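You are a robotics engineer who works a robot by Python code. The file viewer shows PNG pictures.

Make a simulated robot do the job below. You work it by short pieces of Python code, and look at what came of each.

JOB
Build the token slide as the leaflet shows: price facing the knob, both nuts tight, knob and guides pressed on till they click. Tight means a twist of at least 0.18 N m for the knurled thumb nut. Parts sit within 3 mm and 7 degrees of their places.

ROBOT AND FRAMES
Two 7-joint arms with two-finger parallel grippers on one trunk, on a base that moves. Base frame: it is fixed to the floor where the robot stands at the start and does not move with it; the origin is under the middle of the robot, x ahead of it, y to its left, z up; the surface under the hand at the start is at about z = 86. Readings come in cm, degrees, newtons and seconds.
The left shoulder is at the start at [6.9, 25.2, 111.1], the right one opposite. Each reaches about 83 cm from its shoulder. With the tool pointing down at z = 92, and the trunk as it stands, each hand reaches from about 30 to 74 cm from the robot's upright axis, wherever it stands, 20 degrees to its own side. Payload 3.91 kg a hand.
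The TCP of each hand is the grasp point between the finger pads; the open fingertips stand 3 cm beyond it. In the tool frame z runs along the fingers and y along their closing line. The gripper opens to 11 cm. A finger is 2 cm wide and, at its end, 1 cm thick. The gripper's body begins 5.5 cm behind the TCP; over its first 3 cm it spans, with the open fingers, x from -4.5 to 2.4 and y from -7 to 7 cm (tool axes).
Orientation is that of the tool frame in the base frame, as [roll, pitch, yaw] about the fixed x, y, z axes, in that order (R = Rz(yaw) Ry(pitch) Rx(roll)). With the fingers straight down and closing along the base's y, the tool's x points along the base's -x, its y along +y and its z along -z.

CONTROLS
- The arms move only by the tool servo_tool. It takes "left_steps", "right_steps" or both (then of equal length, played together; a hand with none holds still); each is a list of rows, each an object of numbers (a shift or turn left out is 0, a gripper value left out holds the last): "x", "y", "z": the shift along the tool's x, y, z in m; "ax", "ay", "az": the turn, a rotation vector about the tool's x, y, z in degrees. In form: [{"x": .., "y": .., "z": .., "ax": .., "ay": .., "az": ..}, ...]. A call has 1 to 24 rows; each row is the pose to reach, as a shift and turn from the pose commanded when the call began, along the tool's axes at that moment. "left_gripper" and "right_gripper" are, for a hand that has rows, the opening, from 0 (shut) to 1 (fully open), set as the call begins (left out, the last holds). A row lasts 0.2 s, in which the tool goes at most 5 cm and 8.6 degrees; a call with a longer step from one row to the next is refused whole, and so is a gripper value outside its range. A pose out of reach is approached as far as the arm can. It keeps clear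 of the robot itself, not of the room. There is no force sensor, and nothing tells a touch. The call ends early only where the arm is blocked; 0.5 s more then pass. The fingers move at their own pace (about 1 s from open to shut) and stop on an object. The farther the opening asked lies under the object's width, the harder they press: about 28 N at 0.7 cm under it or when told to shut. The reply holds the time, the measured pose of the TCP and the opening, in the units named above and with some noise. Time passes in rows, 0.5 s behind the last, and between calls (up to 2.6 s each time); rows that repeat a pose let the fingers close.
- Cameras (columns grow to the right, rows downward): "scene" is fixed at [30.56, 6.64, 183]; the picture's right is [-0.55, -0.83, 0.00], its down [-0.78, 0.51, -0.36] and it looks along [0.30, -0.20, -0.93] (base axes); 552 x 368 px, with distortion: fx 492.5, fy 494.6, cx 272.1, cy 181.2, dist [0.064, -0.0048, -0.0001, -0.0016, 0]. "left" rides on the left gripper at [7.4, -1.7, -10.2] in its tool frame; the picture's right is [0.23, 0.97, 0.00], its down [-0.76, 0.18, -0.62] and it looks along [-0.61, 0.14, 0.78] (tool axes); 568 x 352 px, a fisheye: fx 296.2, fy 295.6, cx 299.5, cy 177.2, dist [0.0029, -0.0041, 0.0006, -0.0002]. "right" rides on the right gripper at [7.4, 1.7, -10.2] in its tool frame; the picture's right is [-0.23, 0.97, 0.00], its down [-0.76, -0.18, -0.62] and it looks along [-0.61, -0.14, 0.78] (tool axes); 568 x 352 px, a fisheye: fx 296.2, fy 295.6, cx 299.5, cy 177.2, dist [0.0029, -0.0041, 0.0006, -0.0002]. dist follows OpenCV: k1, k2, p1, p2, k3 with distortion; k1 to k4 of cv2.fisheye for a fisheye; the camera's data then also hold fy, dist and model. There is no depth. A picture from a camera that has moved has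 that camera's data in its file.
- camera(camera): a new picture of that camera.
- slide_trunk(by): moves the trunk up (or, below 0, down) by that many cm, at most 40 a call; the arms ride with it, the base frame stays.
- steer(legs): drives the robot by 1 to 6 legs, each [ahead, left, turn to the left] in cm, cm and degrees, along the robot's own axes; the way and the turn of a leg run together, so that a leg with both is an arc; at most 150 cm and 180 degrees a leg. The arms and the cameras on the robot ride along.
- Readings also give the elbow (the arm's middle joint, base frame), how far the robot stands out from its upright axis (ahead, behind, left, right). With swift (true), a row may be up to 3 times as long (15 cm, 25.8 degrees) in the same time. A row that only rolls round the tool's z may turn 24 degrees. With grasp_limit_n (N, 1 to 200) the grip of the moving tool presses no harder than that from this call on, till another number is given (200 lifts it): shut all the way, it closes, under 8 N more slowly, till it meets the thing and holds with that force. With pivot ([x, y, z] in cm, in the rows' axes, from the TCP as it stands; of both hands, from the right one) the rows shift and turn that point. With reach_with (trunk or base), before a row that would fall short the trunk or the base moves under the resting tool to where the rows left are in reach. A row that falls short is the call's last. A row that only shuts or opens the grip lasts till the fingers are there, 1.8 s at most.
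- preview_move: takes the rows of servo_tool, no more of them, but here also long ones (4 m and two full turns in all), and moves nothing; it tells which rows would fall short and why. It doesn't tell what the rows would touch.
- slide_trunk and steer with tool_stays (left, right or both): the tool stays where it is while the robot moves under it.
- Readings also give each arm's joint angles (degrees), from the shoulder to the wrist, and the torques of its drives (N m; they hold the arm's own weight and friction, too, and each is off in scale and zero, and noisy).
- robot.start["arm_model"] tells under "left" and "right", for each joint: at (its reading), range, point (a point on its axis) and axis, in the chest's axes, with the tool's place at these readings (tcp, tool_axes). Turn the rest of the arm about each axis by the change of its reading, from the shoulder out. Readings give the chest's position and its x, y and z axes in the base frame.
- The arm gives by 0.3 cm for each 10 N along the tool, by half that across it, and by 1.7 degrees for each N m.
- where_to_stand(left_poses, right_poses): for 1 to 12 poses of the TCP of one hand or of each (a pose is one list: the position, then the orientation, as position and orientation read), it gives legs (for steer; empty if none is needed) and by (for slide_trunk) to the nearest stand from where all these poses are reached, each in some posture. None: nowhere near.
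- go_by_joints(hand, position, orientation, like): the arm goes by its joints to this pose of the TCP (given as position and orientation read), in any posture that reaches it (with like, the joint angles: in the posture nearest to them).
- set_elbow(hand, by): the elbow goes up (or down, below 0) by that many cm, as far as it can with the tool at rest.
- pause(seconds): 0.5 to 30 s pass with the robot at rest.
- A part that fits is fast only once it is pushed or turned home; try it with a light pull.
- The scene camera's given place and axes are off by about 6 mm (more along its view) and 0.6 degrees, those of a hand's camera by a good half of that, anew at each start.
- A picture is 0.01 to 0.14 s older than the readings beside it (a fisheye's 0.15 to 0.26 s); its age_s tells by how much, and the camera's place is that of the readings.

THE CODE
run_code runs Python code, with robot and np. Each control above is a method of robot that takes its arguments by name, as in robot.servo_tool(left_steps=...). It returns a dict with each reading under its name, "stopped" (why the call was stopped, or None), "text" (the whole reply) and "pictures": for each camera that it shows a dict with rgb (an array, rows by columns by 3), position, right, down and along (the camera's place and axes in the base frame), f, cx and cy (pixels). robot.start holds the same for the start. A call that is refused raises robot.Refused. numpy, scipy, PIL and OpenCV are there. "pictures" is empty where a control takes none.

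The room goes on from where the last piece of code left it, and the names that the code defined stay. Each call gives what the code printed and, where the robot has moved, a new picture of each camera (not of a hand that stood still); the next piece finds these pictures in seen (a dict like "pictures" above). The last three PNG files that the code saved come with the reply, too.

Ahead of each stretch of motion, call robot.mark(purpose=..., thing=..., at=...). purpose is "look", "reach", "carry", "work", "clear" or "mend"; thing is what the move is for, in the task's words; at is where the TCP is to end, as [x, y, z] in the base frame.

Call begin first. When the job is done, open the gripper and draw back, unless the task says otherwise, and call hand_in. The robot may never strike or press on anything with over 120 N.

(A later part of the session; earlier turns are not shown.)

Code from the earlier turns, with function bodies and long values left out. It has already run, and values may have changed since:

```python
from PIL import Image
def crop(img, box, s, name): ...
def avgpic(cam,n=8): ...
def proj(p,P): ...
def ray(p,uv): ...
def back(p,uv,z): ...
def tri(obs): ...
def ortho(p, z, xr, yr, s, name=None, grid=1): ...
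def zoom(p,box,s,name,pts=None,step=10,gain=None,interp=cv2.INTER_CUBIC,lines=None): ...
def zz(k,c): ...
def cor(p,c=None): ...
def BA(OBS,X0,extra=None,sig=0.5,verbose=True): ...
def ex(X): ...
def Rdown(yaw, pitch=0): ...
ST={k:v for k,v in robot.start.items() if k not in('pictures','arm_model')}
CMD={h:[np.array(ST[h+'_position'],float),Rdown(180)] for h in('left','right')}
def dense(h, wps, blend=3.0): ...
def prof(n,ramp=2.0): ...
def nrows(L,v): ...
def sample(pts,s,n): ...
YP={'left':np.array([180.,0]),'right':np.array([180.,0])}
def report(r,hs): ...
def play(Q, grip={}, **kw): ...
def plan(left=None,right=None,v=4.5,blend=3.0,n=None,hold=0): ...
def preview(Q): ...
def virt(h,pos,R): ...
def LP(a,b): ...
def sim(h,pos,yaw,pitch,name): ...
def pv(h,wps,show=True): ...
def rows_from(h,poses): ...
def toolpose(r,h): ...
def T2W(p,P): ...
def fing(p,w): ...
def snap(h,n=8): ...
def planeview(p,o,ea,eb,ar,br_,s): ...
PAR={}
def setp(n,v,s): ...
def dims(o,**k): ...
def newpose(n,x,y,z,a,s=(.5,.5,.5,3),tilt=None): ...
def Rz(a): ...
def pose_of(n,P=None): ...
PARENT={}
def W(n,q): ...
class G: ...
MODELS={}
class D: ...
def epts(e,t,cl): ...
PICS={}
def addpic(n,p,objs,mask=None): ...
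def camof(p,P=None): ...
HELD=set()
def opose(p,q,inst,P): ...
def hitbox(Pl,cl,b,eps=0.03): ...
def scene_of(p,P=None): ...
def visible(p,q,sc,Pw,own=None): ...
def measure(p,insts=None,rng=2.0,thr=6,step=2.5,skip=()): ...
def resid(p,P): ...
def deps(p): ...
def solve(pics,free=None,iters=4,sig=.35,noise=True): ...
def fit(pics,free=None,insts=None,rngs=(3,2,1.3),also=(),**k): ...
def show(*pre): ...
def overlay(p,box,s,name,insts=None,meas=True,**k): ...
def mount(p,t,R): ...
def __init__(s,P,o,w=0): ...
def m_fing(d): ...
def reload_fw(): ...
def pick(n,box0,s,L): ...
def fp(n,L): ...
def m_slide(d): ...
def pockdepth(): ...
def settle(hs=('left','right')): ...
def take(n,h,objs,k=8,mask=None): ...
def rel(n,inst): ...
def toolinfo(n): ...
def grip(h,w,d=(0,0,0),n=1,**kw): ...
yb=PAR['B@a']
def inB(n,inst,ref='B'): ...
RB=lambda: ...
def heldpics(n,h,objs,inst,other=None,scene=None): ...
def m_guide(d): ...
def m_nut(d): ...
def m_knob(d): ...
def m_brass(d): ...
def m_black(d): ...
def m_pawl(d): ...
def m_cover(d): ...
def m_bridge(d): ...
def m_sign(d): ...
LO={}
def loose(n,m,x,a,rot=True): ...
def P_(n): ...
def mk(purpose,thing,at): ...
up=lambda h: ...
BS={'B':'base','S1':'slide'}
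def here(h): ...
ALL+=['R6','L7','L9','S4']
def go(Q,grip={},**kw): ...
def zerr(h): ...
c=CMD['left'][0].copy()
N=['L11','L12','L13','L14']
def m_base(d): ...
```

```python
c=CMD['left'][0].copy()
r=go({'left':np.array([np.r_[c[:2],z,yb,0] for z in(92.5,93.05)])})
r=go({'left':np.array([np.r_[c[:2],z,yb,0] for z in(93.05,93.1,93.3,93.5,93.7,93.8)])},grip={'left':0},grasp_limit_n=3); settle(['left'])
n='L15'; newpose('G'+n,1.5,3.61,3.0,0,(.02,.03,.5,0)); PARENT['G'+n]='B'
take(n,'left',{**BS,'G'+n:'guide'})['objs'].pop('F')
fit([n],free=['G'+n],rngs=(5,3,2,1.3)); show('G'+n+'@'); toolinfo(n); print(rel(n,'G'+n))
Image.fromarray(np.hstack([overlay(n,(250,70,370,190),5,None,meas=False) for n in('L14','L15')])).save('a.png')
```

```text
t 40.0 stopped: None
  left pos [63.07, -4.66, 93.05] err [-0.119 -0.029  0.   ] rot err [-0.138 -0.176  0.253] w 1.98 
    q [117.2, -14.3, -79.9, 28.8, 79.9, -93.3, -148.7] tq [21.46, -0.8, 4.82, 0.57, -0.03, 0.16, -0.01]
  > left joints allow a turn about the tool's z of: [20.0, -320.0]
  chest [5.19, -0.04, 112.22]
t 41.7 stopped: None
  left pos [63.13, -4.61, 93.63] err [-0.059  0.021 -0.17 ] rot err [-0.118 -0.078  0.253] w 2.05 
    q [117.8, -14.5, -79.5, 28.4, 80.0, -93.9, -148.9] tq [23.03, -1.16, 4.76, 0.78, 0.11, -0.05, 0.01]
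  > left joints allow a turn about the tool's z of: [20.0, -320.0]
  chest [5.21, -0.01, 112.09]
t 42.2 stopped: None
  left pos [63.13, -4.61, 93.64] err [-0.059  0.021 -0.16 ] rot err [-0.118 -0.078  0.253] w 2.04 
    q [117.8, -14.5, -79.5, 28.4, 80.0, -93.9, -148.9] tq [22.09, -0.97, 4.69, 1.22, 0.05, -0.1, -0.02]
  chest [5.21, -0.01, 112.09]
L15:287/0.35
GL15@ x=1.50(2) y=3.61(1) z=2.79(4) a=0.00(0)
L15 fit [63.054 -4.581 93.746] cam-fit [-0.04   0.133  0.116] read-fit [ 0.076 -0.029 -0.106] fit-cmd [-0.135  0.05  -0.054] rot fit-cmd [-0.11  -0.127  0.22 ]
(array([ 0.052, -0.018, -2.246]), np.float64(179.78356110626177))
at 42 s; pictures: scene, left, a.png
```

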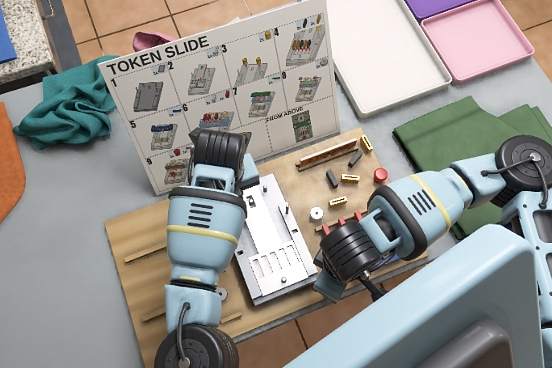

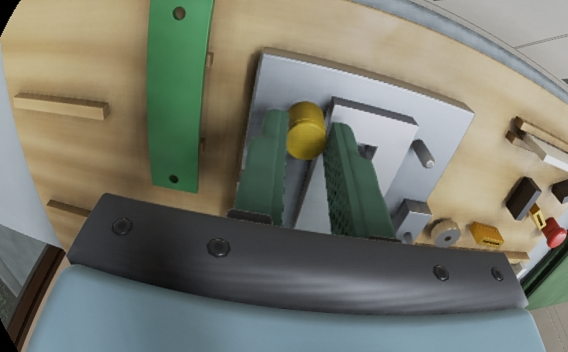

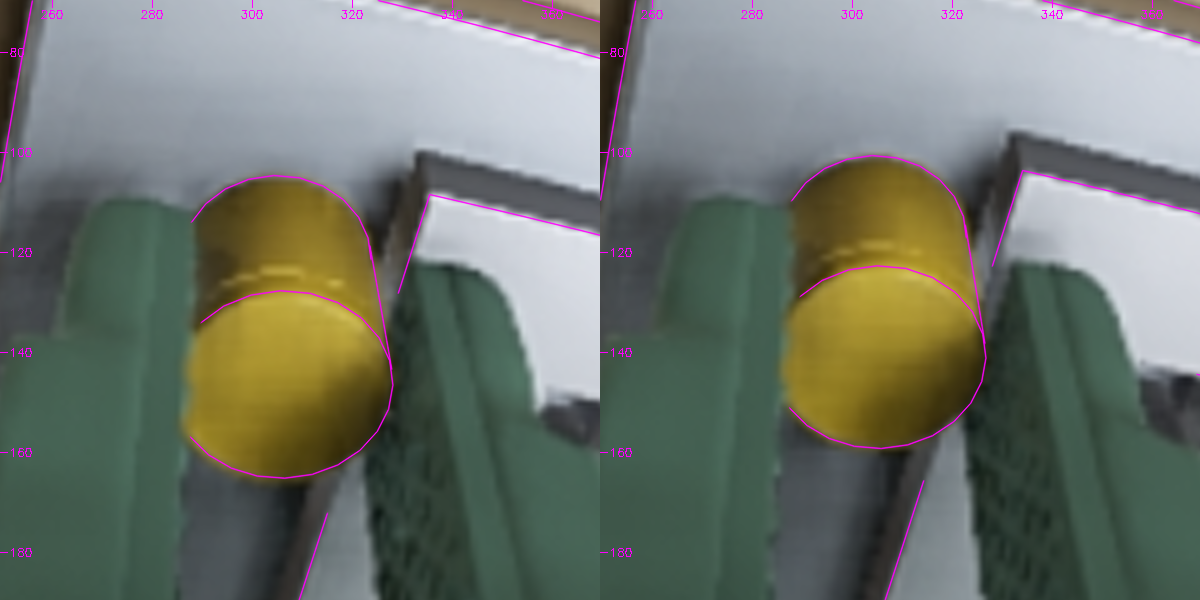

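```python
c=CMD['left'][0].copy()
r=go({'left':np.array([np.r_[c[:2],z,yb,0] for z in(93.8,93.85,94.0,94.15,94.3)])},grip={'left':0},grasp_limit_n=8); settle(['left'])
n='L16'; newpose('G'+n,1.5,3.61,3.0,0,(.02,.03,.5,0)); PARENT['G'+n]='B'
take(n,'left',{**BS,'G'+n:'guide'})['objs'].pop('F')
fit([n],free=['G'+n],rngs=(5,3,2,1.3)); show('G'+n+'@'); toolinfo(n); print(rel(n,'G'+n))
Image.fromarray(np.hstack([overlay(n,(250,70,370,190),5,None,meas=False) for n in('L15','L16')])).save('a.png')
```

```text
t 43.6 stopped: None
  left pos [63.08, -4.63, 94.34] err [-0.109  0.001  0.04 ] rot err [-0.216 -0.058  0.253] w 2.06 
    q [118.4, -14.8, -79.2, 27.8, 80.1, -94.4, -149.2] tq [20.15, 0.14, 4.35, 1.87, 0.08, -0.06, 0.07]
  > left joints allow a turn about the tool's z of: [20.0, -320.0]
  chest [5.18, -0.01, 112.09]
t 44.1 stopped: None
  left pos [63.06, -4.61, 94.3] err [-0.129  0.021  0.   ] rot err [-0.118 -0.078  0.253] w 2.06 
    q [118.4, -14.7, -79.2, 27.8, 80.1, -94.4, -149.2] tq [20.63, 0.18, 4.59, 1.08, 0.11, 0.06, 0.0]
  chest [5.18, -0.01, 112.09]
L16:291/0.33
GL16@ x=1.50(2) y=3.58(1) z=3.36(5) a=0.00(0)
L16 fit [63.048 -4.6   94.352] cam-fit [0.12  0.066 0.087] read-fit [ 0.012 -0.01  -0.052] fit-cmd [-0.141  0.031  0.052] rot fit-cmd [-0.163 -0.133  0.227]
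(array([ 0.047, -0.009, -2.279]), np.float64(179.776326180098))
at 44 s; pictures: scene, left, a.png
```

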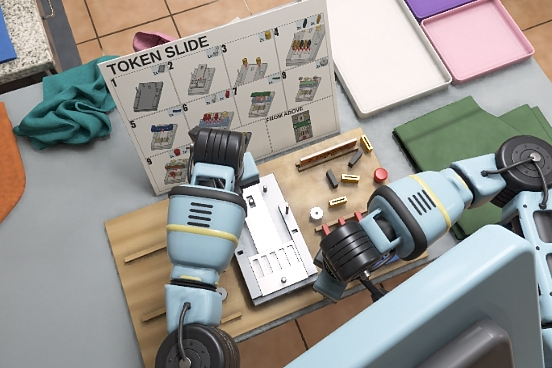

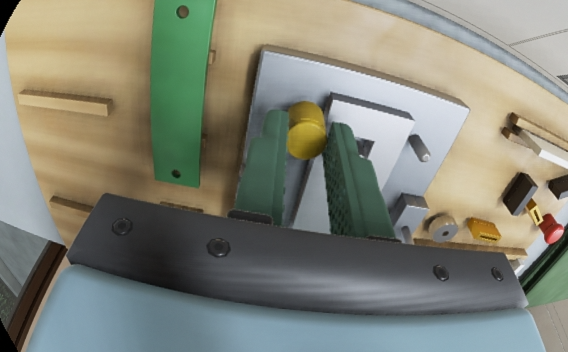

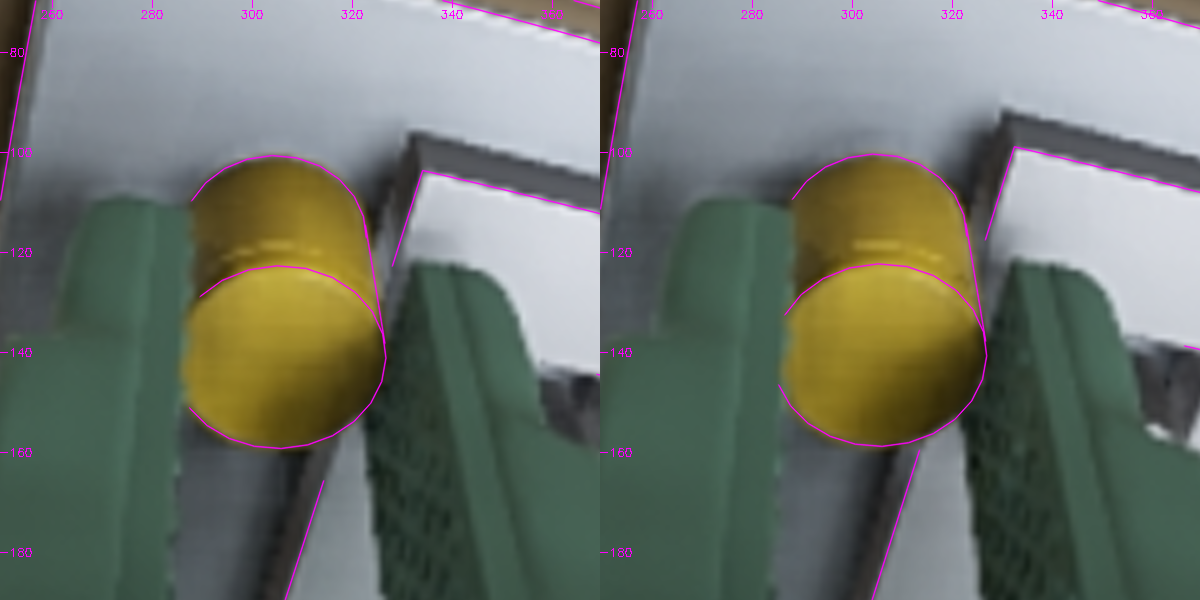

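```python
c=CMD['left'][0].copy()
def zrows(h,zs,xy=None): 
    xy=CMD[h][0][:2] if xy is None else xy
    return {h:np.array([np.r_[xy,z,YP[h]] for z in zs])}
mk('mend','left guide',np.r_[c[:2],94.4])
go(zrows('left',(94.3,94.8,95.4,95.6)),grip={'left':2.8},grasp_limit_n=200)
go(zrows('left',(95.6,95.6,95.2,94.8,94.4,94.1,93.9)),grip={'left':0})
go(zrows('left',(93.5,93.1,92.85))); settle(['left'])
n='L17'; newpose('G'+n,1.5,3.61,2.75,0,(.02,.03,.5,0)); PARENT['G'+n]='B'
take(n,'left',{**BS,'G'+n:'guide'})['objs'].pop('F')
fit([n],free=['G'+n],rngs=(3,2,1.3)); show('G'+n+'@'); toolinfo(n); print(rel(n,'G'+n))
overlay(n,(250,70,370,190),5,'a.png',meas=False)
```

```text
Traceback (most recent call last):
  File "code43", line 7, in <module>
    go(zrows('left',(94.3,94.8,95.4,95.6)),grip={'left':2.8},grasp_limit_n=200)
    ~~^^^^^^^^^^^^^^^^^^^^^^^^^^^^^^^^^^^^^^^^^^^^^^^^^^^^^^^^^^^^^^^^^^^^^^^^^
  File "code35", line 8, in go
    if 'every row is in reach' not in t: raise RuntimeError(t)
                                         ^^^^^^^^^^^^^^^^^^^^^
RuntimeError: left hand would fall short: row 4 (row 4: the arm would meet the robot's body; short by 0.3 cm and 0.0 degrees; no clear posture reaches the last pose from here; it does with the base 10.0 cm ahead and 0.0 to the left; it does with the tool turned by [-3.0, -15.0, 0.0] degrees about the base axes; with reach_with the robot looks for a place from which the rows are in reach)
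at 44 s; pictures: scene
```

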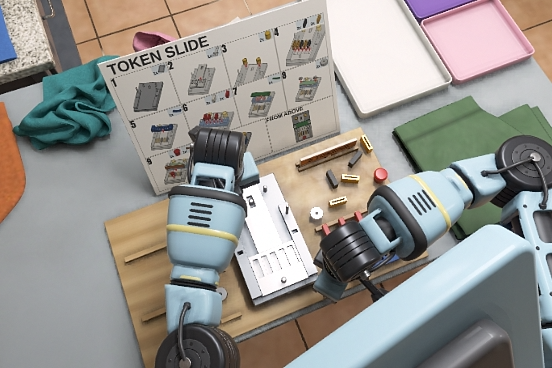

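```python
xy=c[:2]+(RB()@[-.4,.1,0])[:2]
go({'left':np.array([np.r_[c[:2],94.3,yb,0],np.r_[(c[:2]+xy)/2,94.8,yb,0],np.r_[xy,95.4,yb,0],np.r_[xy,95.6,yb,0]])},grip={'left':3.0},grasp_limit_n=200)
go(zrows('left',(95.6,95.6,95.2,94.8,94.4,94.1,93.9)),grip={'left':0})
go(zrows('left',(93.5,93.1,92.85))); settle(['left'])
n='L17'; newpose('G'+n,1.5,3.61,2.75,0,(.02,.03,.5,0)); PARENT['G'+n]='B'
take(n,'left',{**BS,'G'+n:'guide'})['objs'].pop('F')
fit([n],free=['G'+n],rngs=(3,2,1.3)); show('G'+n+'@'); toolinfo(n); print(rel(n,'G'+n))
overlay(n,(250,70,370,190),5,'a.png',meas=False)
```

```text
t 45.4 stopped: None
  left pos [62.95, -4.29, 95.77] err [0.133 0.163 0.17 ] rot err [-0.118 -0.078  0.253] w 3.04 
    q [119.1, -12.9, -78.5, 31.7, 80.3, -95.9, -147.3] tq [20.6, -1.07, 5.3, 0.88, 0.11, -0.05, -0.05]
  > left joints allow a turn about the tool's z of: [20.0, -320.0]
  chest [5.18, -0.01, 112.09]
t 47.5 stopped: None
  left pos [62.77, -4.47, 94.58] err [-0.047 -0.017  0.68 ] rot err [-0.216 -0.568  0.352] w 0.0 
    q [117.9, -12.7, -78.6, 32.3, 79.4, -94.9, -146.9] tq [13.17, -0.14, 3.11, 1.09, 0.12, 0.24, 0.05]
  > left joints allow a turn about the tool's z of: [20.0, -320.0]
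  chest [5.06, 0.06, 112.18]
t 48.4 stopped: None
  left pos [62.74, -4.46, 94.56] err [-0.077 -0.007  1.71 ] rot err [-0.276 -0.863  0.352] w 0.0 
    q [117.7, -12.6, -78.5, 32.5, 79.1, -94.6, -146.9] tq [2.63, -1.08, -0.24, 0.17, 0.31, 0.28, 0.0]
  > left joints allow a turn about the tool's z of: [20.0, -320.0]
  chest [4.85, 0.02, 112.11]
t 48.9 stopped: None
  left pos [62.74, -4.46, 94.56] err [-0.077 -0.007  1.71 ] rot err [-0.276 -0.863  0.352] w 0.0 
    q [117.7, -12.6, -78.4, 32.5, 79.1, -94.6, -146.9] tq [3.58, -1.64, -0.35, 0.12, 0.41, 0.21, 0.02]
  chest [4.85, 0.02, 112.1]
L17:316/0.30
GL17@ x=1.50(2) y=3.60(1) z=2.81(6) a=0.00(0)
L17 fit [62.644 -4.419 94.465] cam-fit [0.044 0.13  0.164] read-fit [ 0.096 -0.041  0.095] fit-cmd [-0.174  0.034  1.615] rot fit-cmd [-0.299 -0.851  0.266]
(array([-0.346,  0.065, -2.952]), np.float64(179.738385286379))
at 49 s; pictures: scene, left, a.png
```

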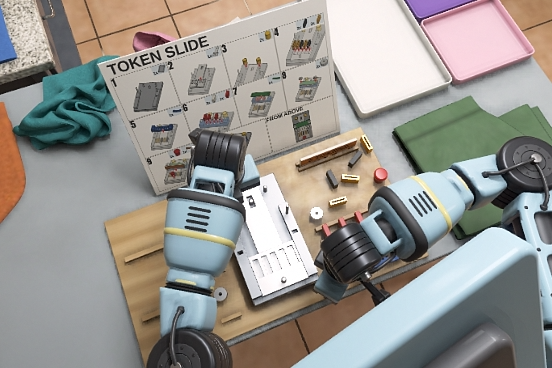

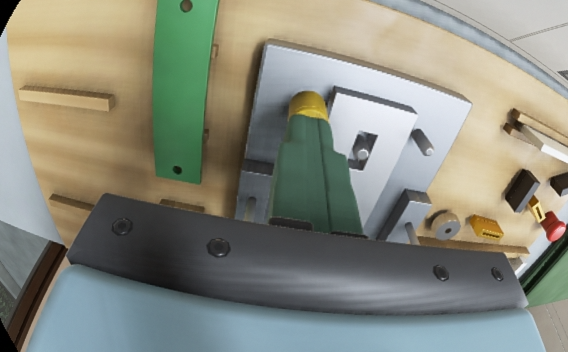

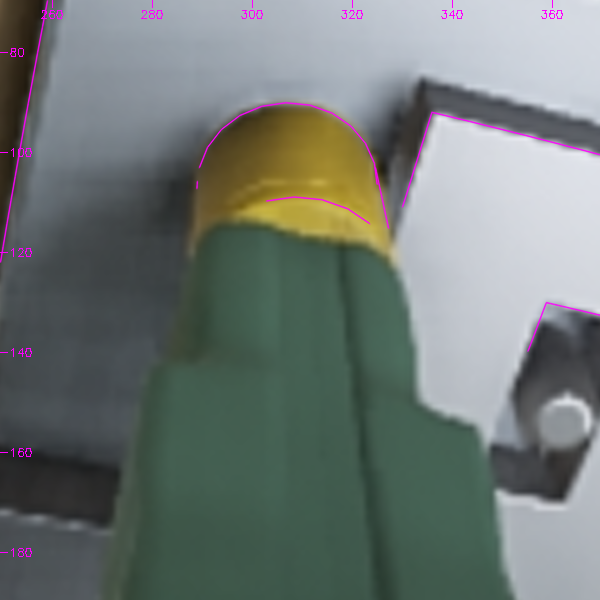

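```python
c=CMD['left'][0].copy()
mk('clear','left guide',(54,21,101))
go(plan(left=[(c+[-.3,.5,3.2],yb),((60.5,3,100),yb),((54,21,101),yb)],v=4,blend=3))
setp('GL@z',2.78,.1); PAR['GL@x']=1.5; PAR['GL@y']=3.61; BS['GL']='guide'
c=CMD['right'][0].copy(); t=W('B',(1.5,-3.61,2.22+.5+2.6+2.0))
mk('carry','right guide',t-up(2.55))
go(plan(right=[(np.r_[c[:2],100.5],200),(np.r_[t[:2],100.5],170),(t,168.5)],v=3.8,blend=4)); settle(['right'])
newpose('GRH',-.08,0,-2.0,0,(.2,.05,.07,0),tilt=1.0); HELD.add('GRH')
heldpics('R7','right',{**BS,'GRH':'guide'},'GRH')
fit(['R7'],free=['GRH@'],rngs=(3,2,1.3)); show('GRH@'); print(inB('R7','GRH')); toolinfo('R7')
overlay('R7',(100,0,568,250),3,'a.png')
```

```text
t 51.4 stopped: None
  left pos [53.73, 21.16, 101.03] err [-0.27  0.16  0.03] rot err [-0.04  -0.196  0.153] w 0.0 
    q [123.0, 39.7, -80.2, 94.3, 94.0, -101.9, -136.1] tq [17.53, -0.71, 9.22, -0.43, 0.19, -0.03, 0.04]
  > left joints allow a turn about the tool's z of: [30.0, -310.0]
  chest [5.2, 0.07, 111.99]
t 54.0 stopped: None
  right pos [61.44, -11.62, 95.92] err [-0.128  0.01  -0.113] rot err [-0.196  0.04  -0.1  ] w 1.97 
    q [120.9, 18.4, -85.7, 67.9, -90.2, 95.3, -118.8] tq [21.38, -0.87, 7.59, -0.54, -0.22, 0.14, -0.16]
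  > right joints allow a turn about the tool's z of: [290.0, -50.0]
  chest [5.21, 0.08, 111.97]
t 54.5 stopped: None
  right pos [61.42, -11.62, 95.93] err [-0.148  0.01  -0.103] rot err [-0.196  0.04  -0.1  ] w 1.97 
    q [120.9, 18.4, -85.7, 68.0, -90.2, 95.3, -118.9] tq [21.23, -0.67, 7.46, -0.53, -0.19, 0.15, -0.13]
  chest [5.21, 0.07, 111.97]
R7:363/0.44
GRH@ x=-0.05(3) y=0.01(2) z=-2.02(5) a=0.00(0) p=0.38(51) q=0.35(53)
(array([ 1.321, -3.601,  5.27 ]), array([ 0.304,  0.409, -0.024]))
R7 fit [ 61.447 -11.608  96.   ] cam-fit [ 0.105  0.051 -0.111] read-fit [-0.027 -0.012 -0.07 ] fit-cmd [-0.12   0.022 -0.033] rot fit-cmd [-0.064  0.069 -0.073]
at 55 s; pictures: scene, right, left, a.png
```

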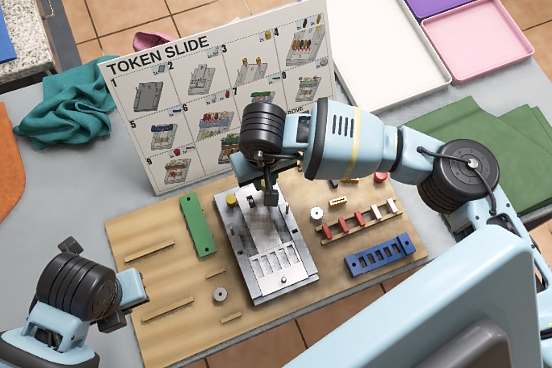

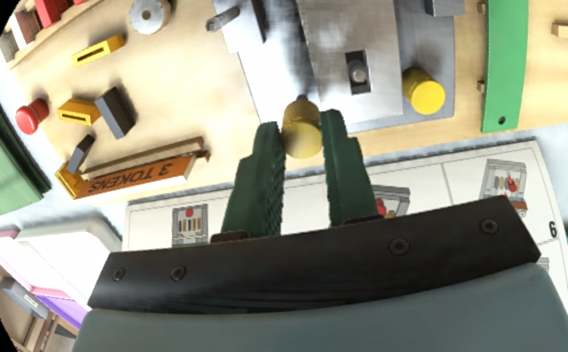

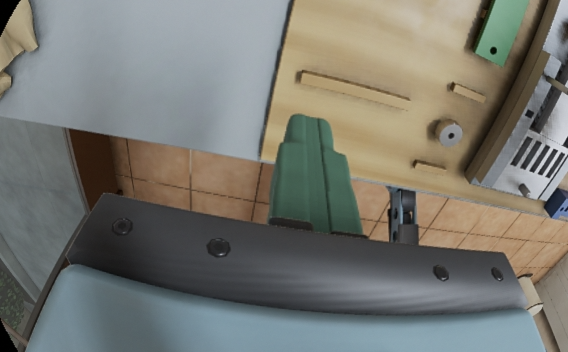

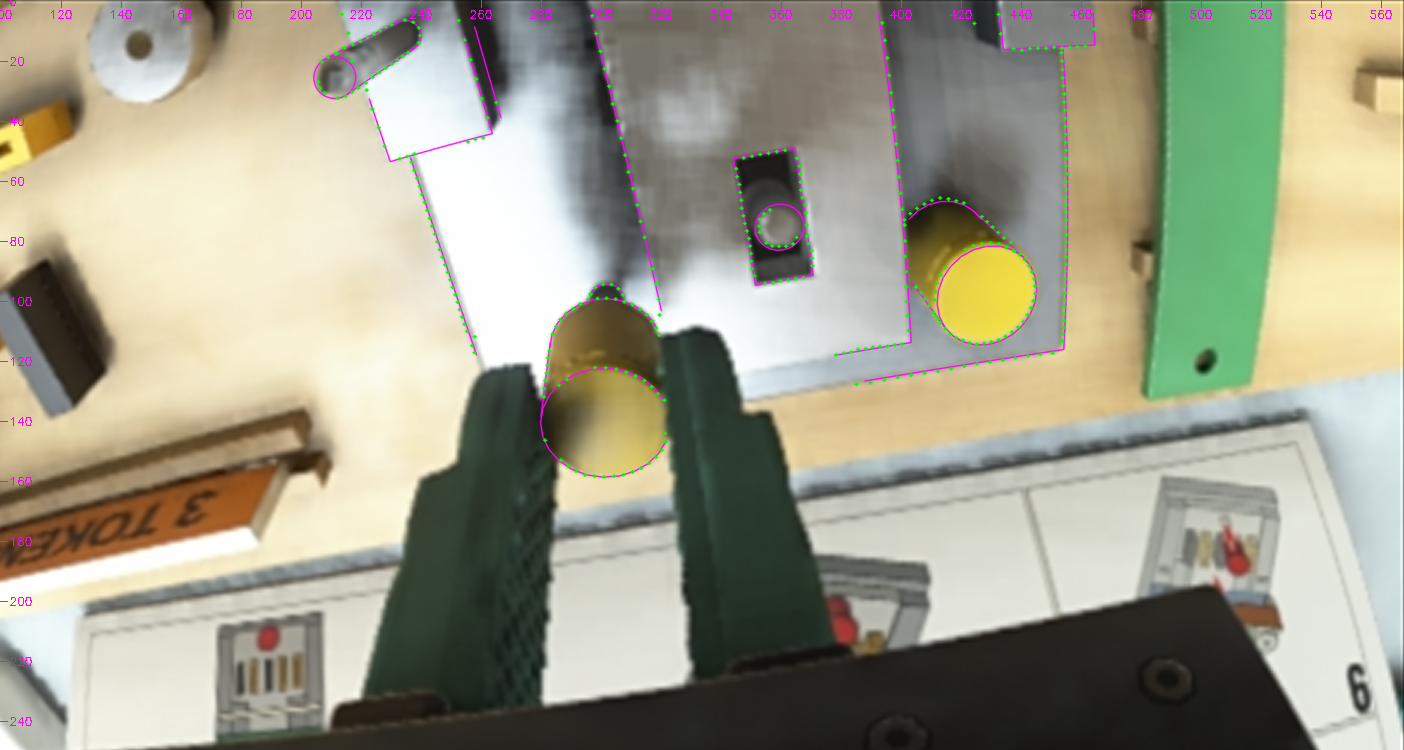

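```python
for n in('L15','L17'):
    p=PICS[n]; p['objs'].pop('G'+n); p['M'].pop('G'+n,None); p['objs']['GL']='guide'
LO.pop('gR',None); PICS['R7']['objs'].update(LO); setp('GL@z',2.75,.3)
new=['L15','L17','R7']; ALL+=new
fit(new,rngs=(2,1.3),also=[a for a in ALL if a not in new]); show('GL@','GRH@','B@','S1@','guide.','left#','right#'); print(inB('R7','GRH'),PAR['base.gu'],PAR['base.gv'])
a=overlay('R7',(390,50,470,130),9,None,meas=False); b=zoom(PICS['R7'],(390,50,470,130),9,None,gain=(0,200))
Image.fromarray(np.hstack([a,b])).save('a.png')
```

```text
L15:328/0.32 L17:348/0.29 R7:1063/0.31 S0:927/0.25 S1:392/0.19 S2:883/0.24 S3:606/0.23 L0:1024/0.26 R0:1184/0.34 R2:936/0.30 L1:993/0.29 L2:559/0.32 L4:943/0.23 L5:859/0.23 L6:801/0.27 R6:894/0.25 L7:395/0.25 L9:323/0.33 S4:770/0.24
GL@ x=1.49(2) y=3.60(1) z=2.72(2) a=0.00(0)
GRH@ x=-0.05(4) y=0.01(2) z=-2.02(6) a=0.00(0) p=0.40(51) q=0.35(55)
B@ x=60.81(3) y=-7.78(2) z=88.72(4) a=-11.54(5)
S1@ x=-0.04(2) y=-0.01(1) z=1.20(1) a=0.21(5)
guide. r=1.02(0) h=2.61(2)
left# 0=-0.34(1) 1=0.06(2) 2=0.46(3) 3=0.58(4) 4=0.11(4) 5=0.16(4)
right# 0=-0.05(1) 1=-0.04(2) 2=0.28(3) 3=-0.15(5) 4=-0.08(5) 5=-0.27(4)
(array([ 1.348, -3.602,  5.258]), array([ 0.303,  0.403, -0.016])) 1.4849551865717914 3.612439918124447
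at 55 s; pictures: a.png
```

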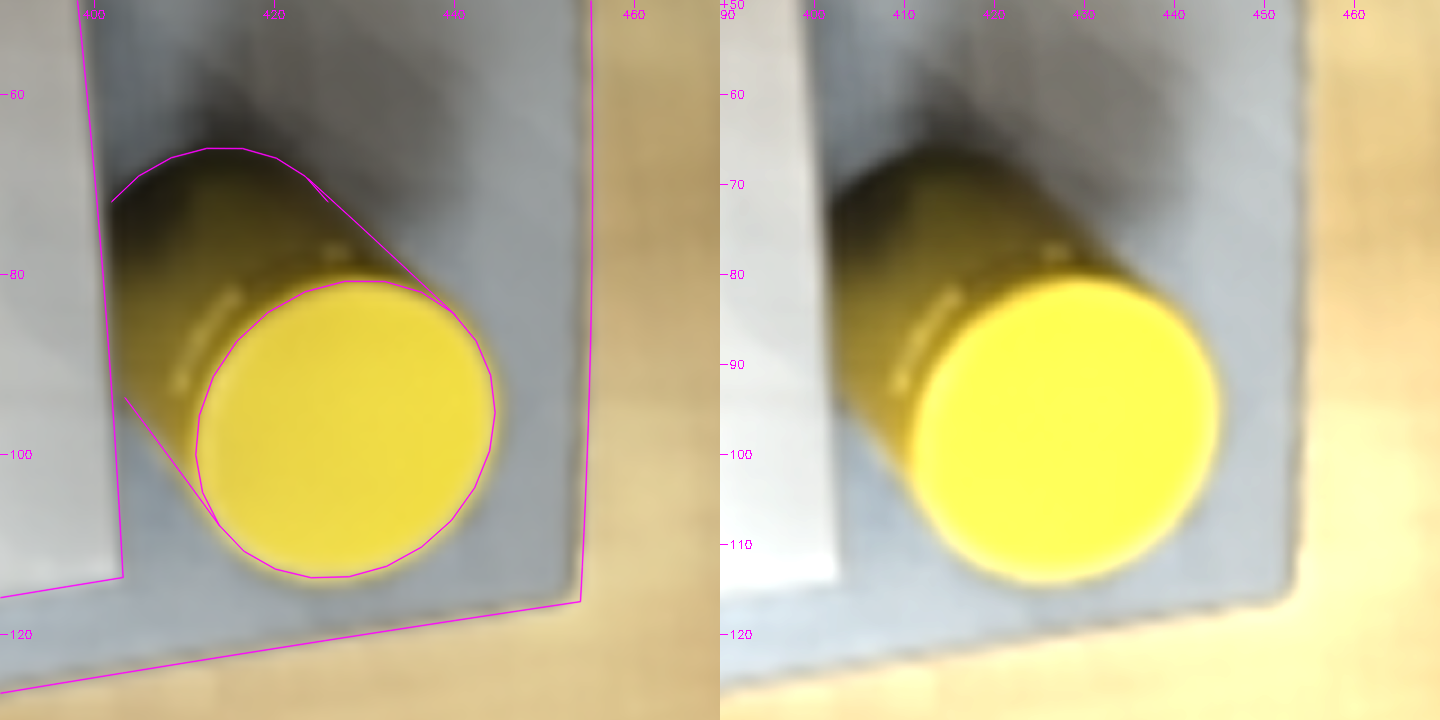

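```python
e=np.array([1.485,-3.61,3.9])-inB('R7','GRH')[0]
c=CMD['right'][0]+RB()@e
mk('work','right guide',c-up(1.2))
go(zrows('right',c[2]+np.array([1.2,.9,.45,0]),c[:2]))
assert zerr('right')<.3
go(zrows('right',c[2]-np.array([.4,.8,1.15,1.5,1.85,2.1])))
z0=ST['right_position'][2]; print('seat z',z0)
heldpics('R8','right',{**BS,'GR':'guide'},'GR'); newpose('GR',1.49,-3.61,2.72,0,(.02,.03,.5,0)); PARENT['GR']='B'
fit(['R8'],free=['GR@'],rngs=(3,2,1.3)); show('GR@'); print(rel('R8','GR'))
overlay('R8',(230,50,380,190),5,'a.png',meas=False)
```

```text
t 55.7 stopped: None
  right pos [61.76, -11.59, 94.6] err [ 0.059  0.076 -0.075] rot err [-0.274  0.158 -0.1  ] w 1.97 
    q [119.7, 18.2, -86.2, 67.4, -90.9, 94.2, -119.2] tq [21.07, -1.42, 7.37, -0.55, -0.16, -0.01, -0.17]
  > right joints allow a turn about the tool's z of: [290.0, -50.0]
  chest [5.21, 0.06, 111.97]
t 57.0 stopped: None
  right pos [61.61, -11.61, 93.39] err [-0.091  0.056  0.815] rot err [-0.02  -0.098 -0.1  ] w 1.97 
    q [118.6, 18.4, -86.6, 67.7, -91.8, 92.9, -119.2] tq [12.85, -1.09, 3.15, 0.05, -0.14, -0.41, -0.08]
  > right joints allow a turn about the tool's z of: [290.0, -50.0]
  chest [5.03, -0.01, 111.89]
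seat z 93.39
R8:397/0.35
GR@ x=1.49(2) y=-3.63(1) z=2.68(4) a=0.00(0)
(array([-0.081,  0.023, -2.011]), np.float64(-0.011694968124257367))
at 57 s; pictures: scene, right, a.png
```

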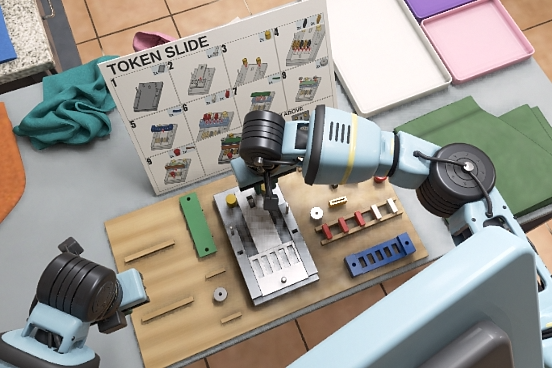

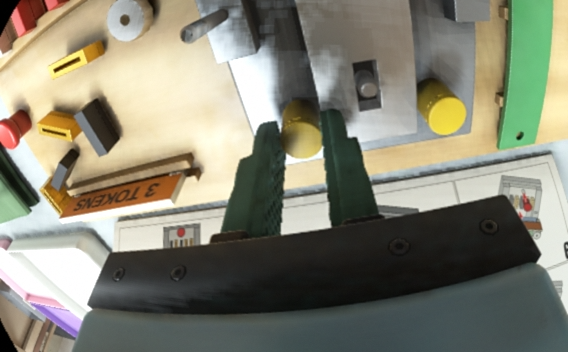

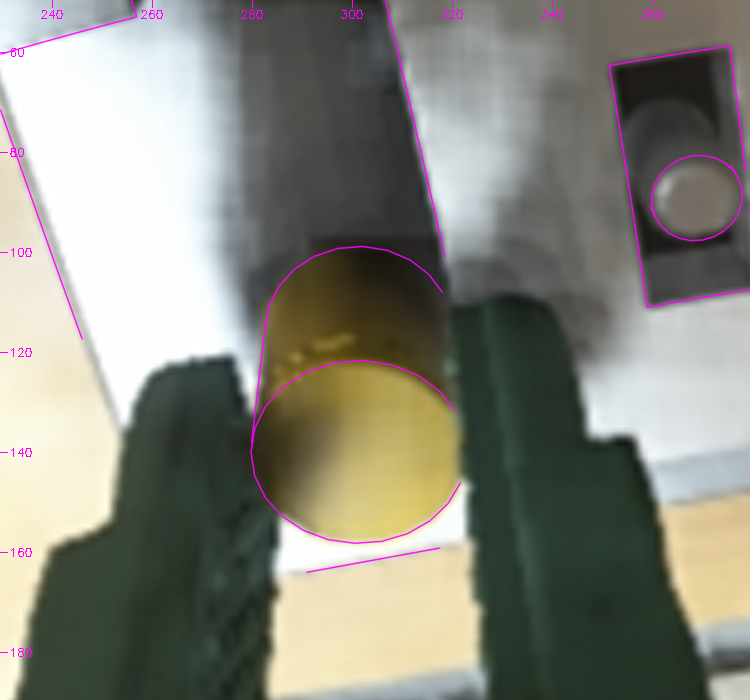

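```python
def lightpull(h,z0,rise=.65,f=3):
    zc=CMD[h][0][2]; go(zrows(h,((zc+z0)/2,z0)))
    go(zrows(h,z0+np.array([0,.05,.3*rise,.6*rise,.85*rise,rise])),grip={h:0},grasp_limit_n=f); settle([h])
lightpull('right',z0)
setp('GR@z',2.9,.5); heldpics('R9','right',{**BS,'GR':'guide'},'GR')
fit(['R9'],free=['GR@'],rngs=(5,3,2,1.3)); show('GR@'); print(rel('R9','GR'))
overlay('R9',(230,50,380,190),4,'a.png',meas=False)
```

```text
t 57.6 stopped: None
  right pos [61.61, -11.6, 93.39] err [-0.091  0.066  0.   ] rot err [-0.02  -0.098 -0.1  ] w 1.97 
    q [118.7, 18.5, -86.6, 68.0, -91.7, 93.0, -118.9] tq [20.09, -1.43, 6.7, 0.42, 0.22, 0.07, -0.1]
  > right joints allow a turn about the tool's z of: [290.0, -50.0]
  chest [5.12, 0.01, 111.9]
t 59.4 stopped: None
  right pos [61.64, -11.58, 94.06] err [-0.061  0.086  0.02 ] rot err [-0.098  0.02  -0.1  ] w 2.05 
    q [119.2, 18.5, -86.3, 67.9, -91.4, 93.6, -119.0] tq [20.73, -1.24, 7.26, -0.57, -0.22, 0.13, -0.13]
  > right joints allow a turn about the tool's z of: [290.0, -50.0]
  chest [5.14, 0.01, 111.92]
t 59.9 stopped: None
  right pos [61.63, -11.58, 94.02] err [-0.071  0.086 -0.02 ] rot err [-0.098  0.02  -0.1  ] w 2.05 
    q [119.2, 18.4, -86.4, 67.9, -91.4, 93.6, -119.0] tq [20.83, -0.93, 7.54, -0.48, -0.21, 0.14, -0.13]
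  chest [5.12, 0.01, 111.92]
R9:402/0.36
GR@ x=1.48(2) y=-3.62(1) z=3.00(4) a=0.00(0)
(array([-0.094,  0.04 , -2.309]), np.float64(0.06207701380764278))
at 60 s; pictures: scene, right, a.png
```

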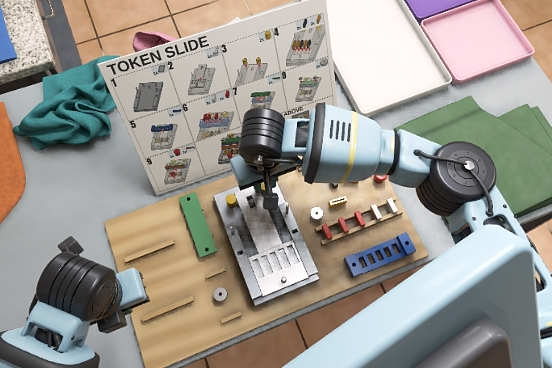

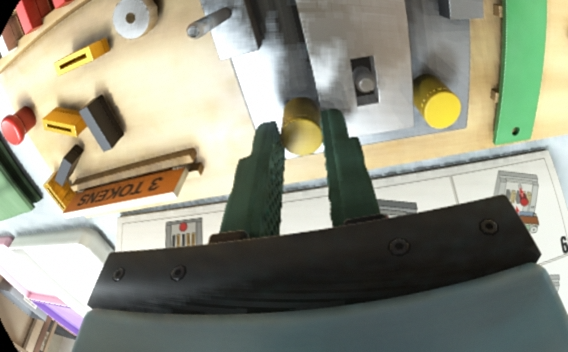

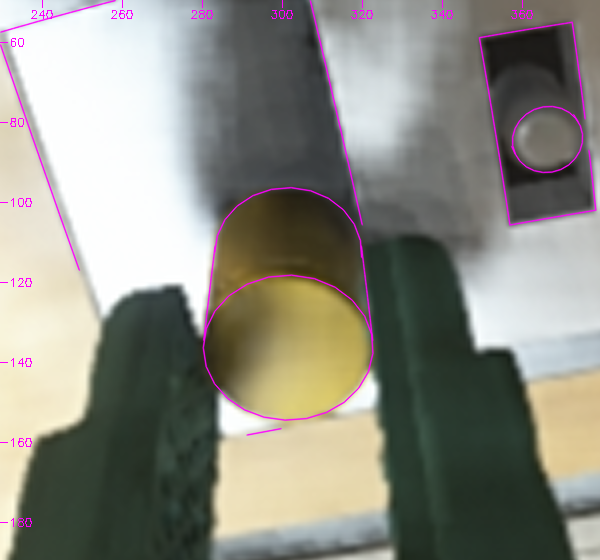

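```python
mk('mend','right guide',np.r_[CMD['right'][0][:2],93.7])
go(zrows('right',(94.04,94.0,93.7,93.3,92.9,92.6,92.45)),grip={'right':0},grasp_limit_n=200)
z0=ST['right_position'][2]; print('seat z',z0)
def gz(n,inst='GR',h='right',z=2.75):
    setp(inst+'@z',z,.5); heldpics(n,h,{**BS,inst:'guide'},inst); fit([n],free=[inst+'@'],rngs=(5,3,2,1.3)); show(inst+'@'); print(rel(n,inst))
gz('R10')
go(zrows('right',((92.45+z0)/2,z0)))
go(zrows('right',(z0,)),grip={'right':0},grasp_limit_n=2); r=robot.pause(seconds=1.5); report(r,['right'])
gz('R11')
go(zrows('right',z0+np.array([.1,.25,.4,.5]))); settle(['right'])
gz('R12',z=2.9)
Image.fromarray(np.hstack([overlay(n,(250,70,350,180),5,None,meas=False,insts=[]) for n in('R10','R11','R12')])).save('a.png')
```

```text
t 61.7 stopped: None
  right pos [61.7, -11.52, 93.45] err [-0.001  0.146  1.   ] rot err [ 0.037 -0.314 -0.3  ] w 2.01 
    q [118.7, 18.5, -86.4, 67.9, -91.9, 92.9, -118.9] tq [9.65, -2.11, 0.94, -0.43, -0.06, -0.4, -0.2]
  > right joints allow a turn about the tool's z of: [290.0, -50.0]
  chest [5.11, 0.07, 111.82]
seat z 93.45
R10:405/0.36
GR@ x=1.48(2) y=-3.62(1) z=2.67(4) a=0.00(0)
(array([-0.094,  0.023, -2.279]), np.float64(0.17965009884070232))
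t 62.3 stopped: None
  right pos [61.72, -11.52, 93.43] err [ 0.019  0.146 -0.02 ] rot err [-0.138 -0.176 -0.2  ] w 1.99 
    q [118.8, 18.5, -86.4, 68.0, -91.8, 93.2, -118.9] tq [19.94, -0.55, 6.68, -0.21, -0.13, 0.05, -0.11]
  > right joints allow a turn about the tool's z of: [290.0, -50.0]
  chest [5.18, -0.01, 111.97]
t 62.8 stopped: None
  right pos [61.71, -11.52, 93.43] err [ 0.009  0.146 -0.02 ] rot err [-0.138 -0.176 -0.2  ] w 2.03 
    q [118.8, 18.6, -86.4, 68.1, -91.8, 93.1, -118.8] tq [19.85, -1.01, 6.86, -0.66, -0.21, 0.05, -0.11]
  > right joints allow a turn about the tool's z of: [290.0, -50.0]
  chest [5.2, -0.01, 111.98]
t 64.3 stopped: None
  right pos [61.73, -11.54, 93.42] err [ 0.029  0.126 -0.03 ] rot err [ 0.138  0.176 -0.2  ] w 2.06 
    q [118.7, 18.5, -86.3, 67.7, -91.4, 93.2, -119.1] tq [19.84, -0.61, 6.62, -0.4, -0.14, 0.18, -0.13]
  chest [5.19, -0.01, 111.99]
R11:408/0.31
GR@ x=1.48(2) y=-3.62(1) z=2.69(4) a=0.00(0)
(array([-0.101,  0.032, -2.168]), np.float64(0.14338707756147778))
t 65.4 stopped: None
  right pos [61.75, -11.59, 93.77] err [ 0.049  0.076 -0.18 ] rot err [-0.037  0.314 -0.3  ] w 2.07 
    q [118.8, 18.3, -86.3, 67.4, -91.3, 93.5, -119.2] tq [24.32, -1.36, 9.31, -0.54, -0.29, -0.19, -0.17]
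  > right joints allow a turn about the tool's z of: [290.0, -50.0]
  chest [5.23, -0.03, 111.98]
t 65.9 stopped: None
  right pos [61.71, -11.7, 93.71] err [ 0.009 -0.034 -0.24 ] rot err [ 0.081  0.392 -0.3  ] w 2.07 
    q [118.9, 18.3, -86.2, 67.4, -91.3, 93.5, -119.2] tq [23.96, -2.07, 9.11, -0.5, -0.2, -0.31, -0.15]
  chest [5.22, -0.04, 111.99]
R12:408/0.35
GR@ x=1.49(2) y=-3.61(1) z=2.70(4) a=0.00(0)
(array([-0.121,  0.028, -2.311]), np.float64(0.19894384873230028))
at 66 s; pictures: scene, a.png
```

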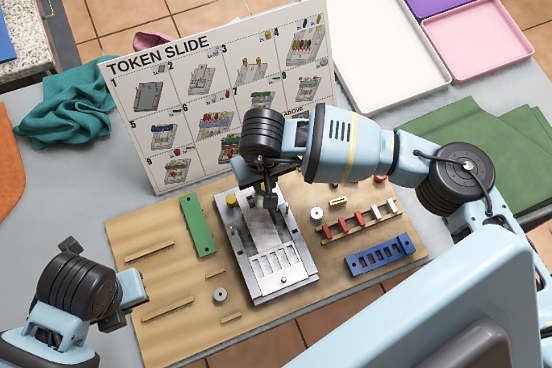

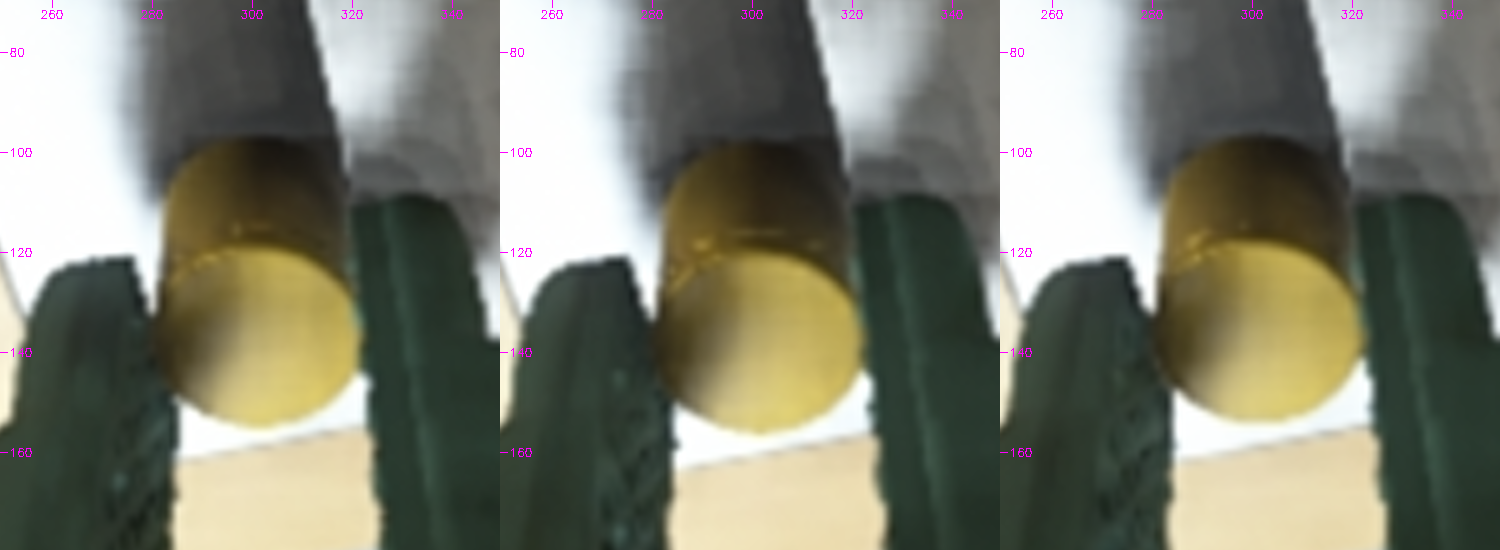

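```python
setp('GR@z',2.7,.05); BS['GR']='guide'
def waypts(h,tgt,yaw,ztop,via=(),yaw_done=.9):
    c=CMD[h][0]; y0=YP[h][0]; P=[np.r_[c[:2],max(ztop,c[2])]]+[np.r_[v,ztop] for v in via]+[np.r_[tgt[:2],ztop]]
    L=np.r_[0,np.cumsum([np.linalg.norm(b-a) for a,b in zip(P[:-1],P[1:])])]
    w=[(p,y0+(yaw-y0)*l/max(L[-1],1e-6)) for p,l in zip(P,L)]
    if c[2]>=ztop-1e-6: w=w[1:]
    return w+[(np.array(tgt,float),yaw)]
def slowend(Q,h,tgt,steps=(.9,.35,.1,0)):
    # ends the path by a gentle straight descent
    q=Q[h]; e=q[-1].copy(); return {h:np.r_[q,[np.r_[tgt[:2],tgt[2]+s,e[3:]] for s in steps]]}
def travel(h,tgt,yaw,ztop,via=(),v=4.2,pre=1.8,blend=3,steps=(.9,.35,.1,0)):
    tgt=np.array(tgt,float); pts,s=dense(h,waypts(h,tgt+up(pre),yaw,ztop,via),blend)
    n=1
    while True:
        k=np.arange(n)+.5; w=np.minimum(1,np.minimum((k+.3)/2,(n-k+.6)/2)); 
        if w.max()/w.sum()*s[-1]<=v: break
        n+=1
    t=np.cumsum(w)/w.sum()*s[-1]; q=np.array([np.interp(t,s+np.arange(len(s))*1e-9,pts[:,j]) for j in range(5)]).T
    return slowend({h:q},h,tgt,steps)
def objs(): return {**BS,**LO}
def look(n,h,free=(),held=None,rngs=(3,2,1.3),k=6):
    o=objs()
    if held: o[held[0]]=held[1]
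    p=take(n,h,o,k)
    if held: p['objs'].pop('F')
    fit([n],free=[f+'@' for f in free],rngs=rngs); return p
mk('clear','right guide',CMD['right'][0]+up(3)); grip('right',4.4,grasp_limit_n=200)
g=P_('k1')+up(2.1); ya=PAR['k1@a']+90
Q=travel('right',g,ya,97); print(len(Q['right']))
mk('reach','black insert',g); go(Q); settle(['right'])
look('R13','right',free=['k1']); print(rel('R13','k1')); toolinfo('R13')
overlay('R13',(0,0,568,250),3,'a.png',meas=False)
```

```text
t 66.6 stopped: None
  right pos [61.78, -11.58, 93.91] err [ 0.079  0.086 -0.04 ] rot err [-0.04  -0.196  0.2  ] w 4.39 
    q [119.0, 18.4, -86.3, 67.6, -91.5, 93.4, -119.3] tq [20.77, -0.9, 7.4, -0.48, -0.17, 0.12, -0.11]
  > right joints allow a turn about the tool's z of: [290.0, -50.0]
  chest [5.22, -0.02, 111.99]
18
t 70.4 stopped: None
  right pos [56.07, -24.78, 90.99] err [-0.136  0.03  -0.03 ] rot err [-0.082  0.115  0.122] w 4.39 
    q [115.9, 42.6, -86.8, 90.7, -92.3, 91.2, -32.7] tq [18.17, -0.38, 8.29, -0.59, -0.27, 0.06, -0.18]
  > right joints allow a turn about the tool's z of: [200.0, -140.0]
  chest [5.22, -0.01, 111.92]
t 70.9 stopped: None
  right pos [56.08, -24.79, 91.0] err [-0.126  0.02  -0.02 ] rot err [-0.083  0.115  0.222] w 4.39 
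    q [115.9, 42.6, -86.8, 90.7, -92.3, 91.2, -32.7] tq [18.59, -0.27, 8.3, -0.37, -0.21, 0.13, -0.13]
  chest [5.22, -0.01, 111.93]
R13:919/0.36
(array([ 0.074,  0.111, -2.084]), np.float64(90.50230652481724))
R13 fit [ 56.139 -24.674  91.094] cam-fit [ 0.003 -0.007 -0.14 ] read-fit [-0.059 -0.116 -0.094] fit-cmd [-0.068  0.136  0.074] rot fit-cmd [0.001 0.187 0.151]
at 71 s; pictures: scene, right, a.png
```

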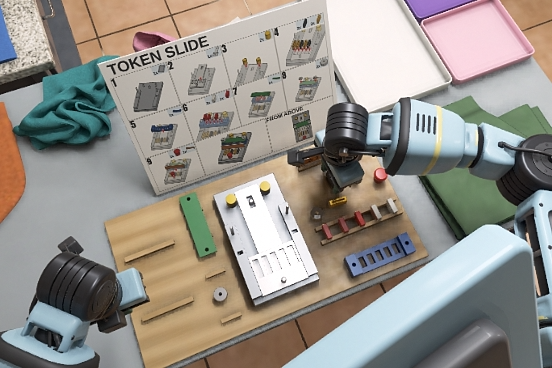

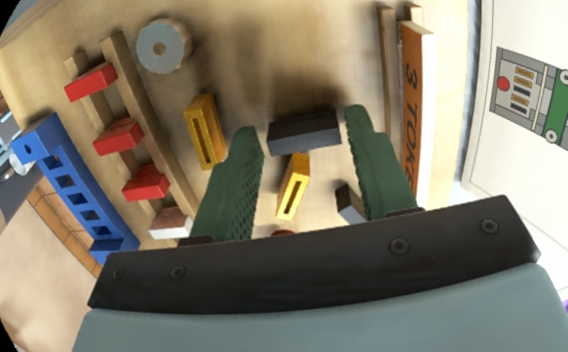

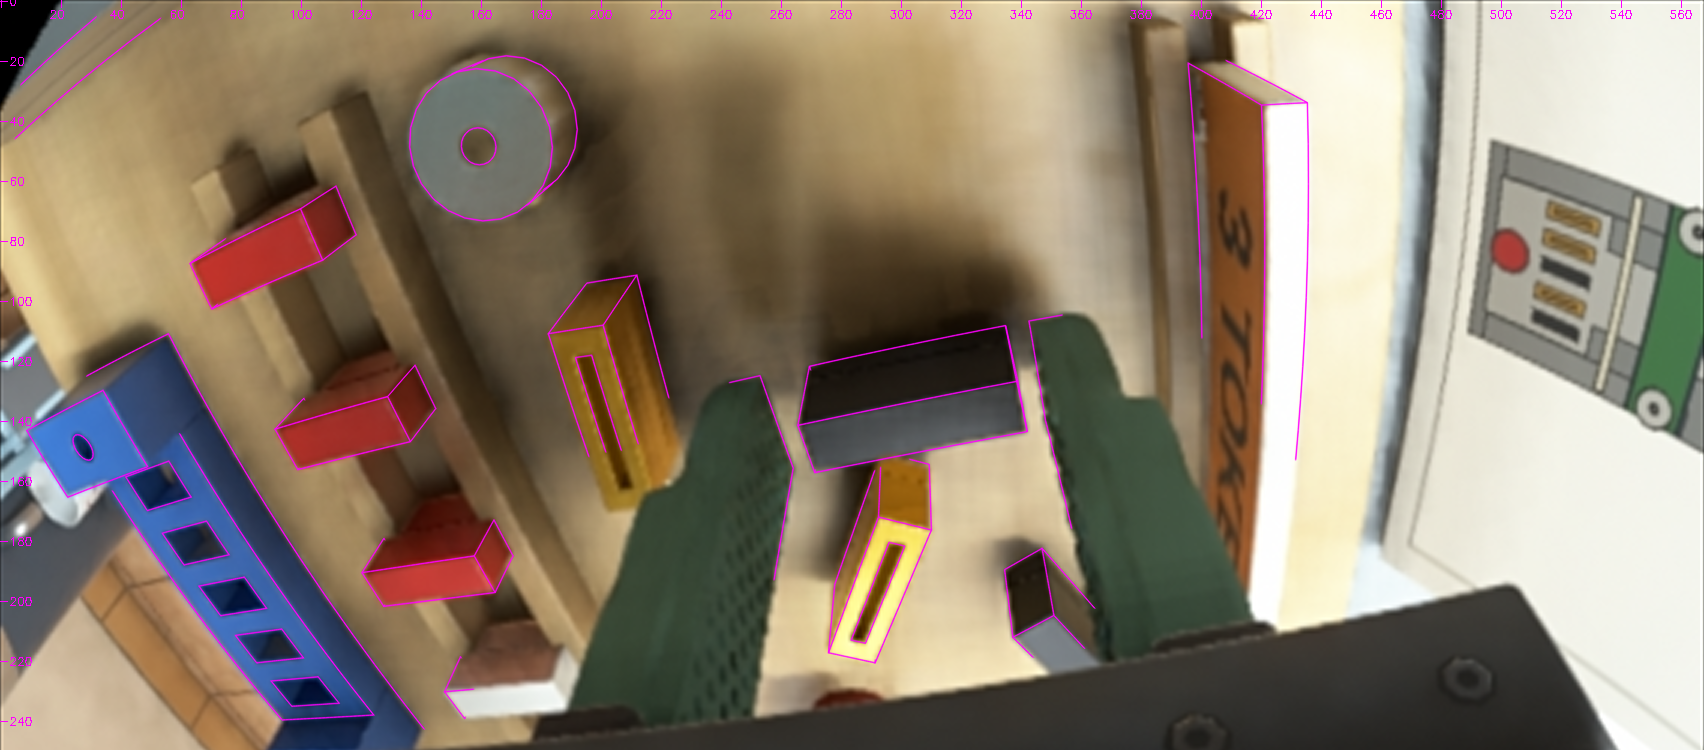

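```python
p=PICS['R13']; pp=avgpic('right',16); p['rgb']=pp['rgb'];p['rgbf']=pp['rgbf'];p.pop('spl',None)
g2=(255*(p['rgbf']/255)**.55).astype(np.uint8)
a=zoom(g2,(170,80,360,230),6,None,step=20); b=zoom(g2,(55,50,200,230),5,None,step=20)
Image.fromarray(np.hstack([a,b])).save('a.png')
ALL+=['R13']; fit(['R13'],rngs=(1.3,),also=[a for a in ALL if a!='R13']); show('black.','brass.','pawl.','right#',*[k+'@' for k in LO]); print(rel('R13','k1'))
```

```text
R13:919/0.29 S0:927/0.25 S1:392/0.19 S2:883/0.24 S3:606/0.23 L0:1024/0.26 R0:1184/0.33 R2:936/0.31 L1:993/0.29 L2:559/0.32 L4:943/0.22 L5:859/0.23 L6:801/0.27 R6:894/0.26 L7:395/0.25 L9:323/0.32 S4:770/0.24 L15:328/0.32 L17:348/0.29 R7:1063/0.30
black. l=1.79(0) w=0.47(0) h=2.01(1)
brass. l=1.78(1) w=0.48(0) h=2.02(1) sl=1.33(2) sw=0.14(0)
pawl. l=1.47(0) w=0.47(0) h=1.11(1) sl=0.90(0) sh=2.20(0)
right# 0=-0.05(1) 1=-0.04(2) 2=0.26(3) 3=-0.15(4) 4=-0.11(4) 5=-0.27(4)
nutL@ x=48.96(2) y=6.81(2) z=88.33(4) a=0.00(0)
nutR@ x=51.92(2) y=-17.78(2) z=88.34(4) a=0.00(0)
knob@ x=51.20(3) y=-33.42(4) z=89.42(4) a=0.00(0)
b1@ x=51.51(2) y=-22.80(2) z=88.91(4) a=73.42(17)
b2@ x=54.20(2) y=-27.98(3) z=88.91(4) a=50.61(21)
b3@ x=58.72(3) y=-35.66(4) z=88.90(4) a=-10.25(51)
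k1@ x=56.20(2) y=-24.82(3) z=88.91(4) a=-9.22(26)
k2@ x=57.19(3) y=-31.58(3) z=88.92(4) a=-73.86(34)
r1@ x=47.51(2) y=-17.10(2) z=89.26(4) a=-11.37(28)
r2@ x=46.79(2) y=-20.62(2) z=89.26(4) a=-11.79(30)
r3@ x=46.07(2) y=-24.14(2) z=89.26(4) a=-12.20(31)
w1@ x=45.33(3) y=-27.68(3) z=89.25(4) a=-11.20(40)
w2@ x=44.67(3) y=-31.24(3) z=89.18(4) a=-12.50(56)
cov@ x=63.40(2) y=3.40(2) z=88.03(4) a=78.44(8)
bri@ x=38.18(3) y=-23.05(3) z=89.20(4) a=-11.52(6)
sig@ x=61.22(3) y=-27.20(3) z=90.84(4) a=-11.52(11)
(array([ 0.123,  0.101, -2.167]), np.float64(90.02253045653619))
at 71 s; pictures: a.png
```

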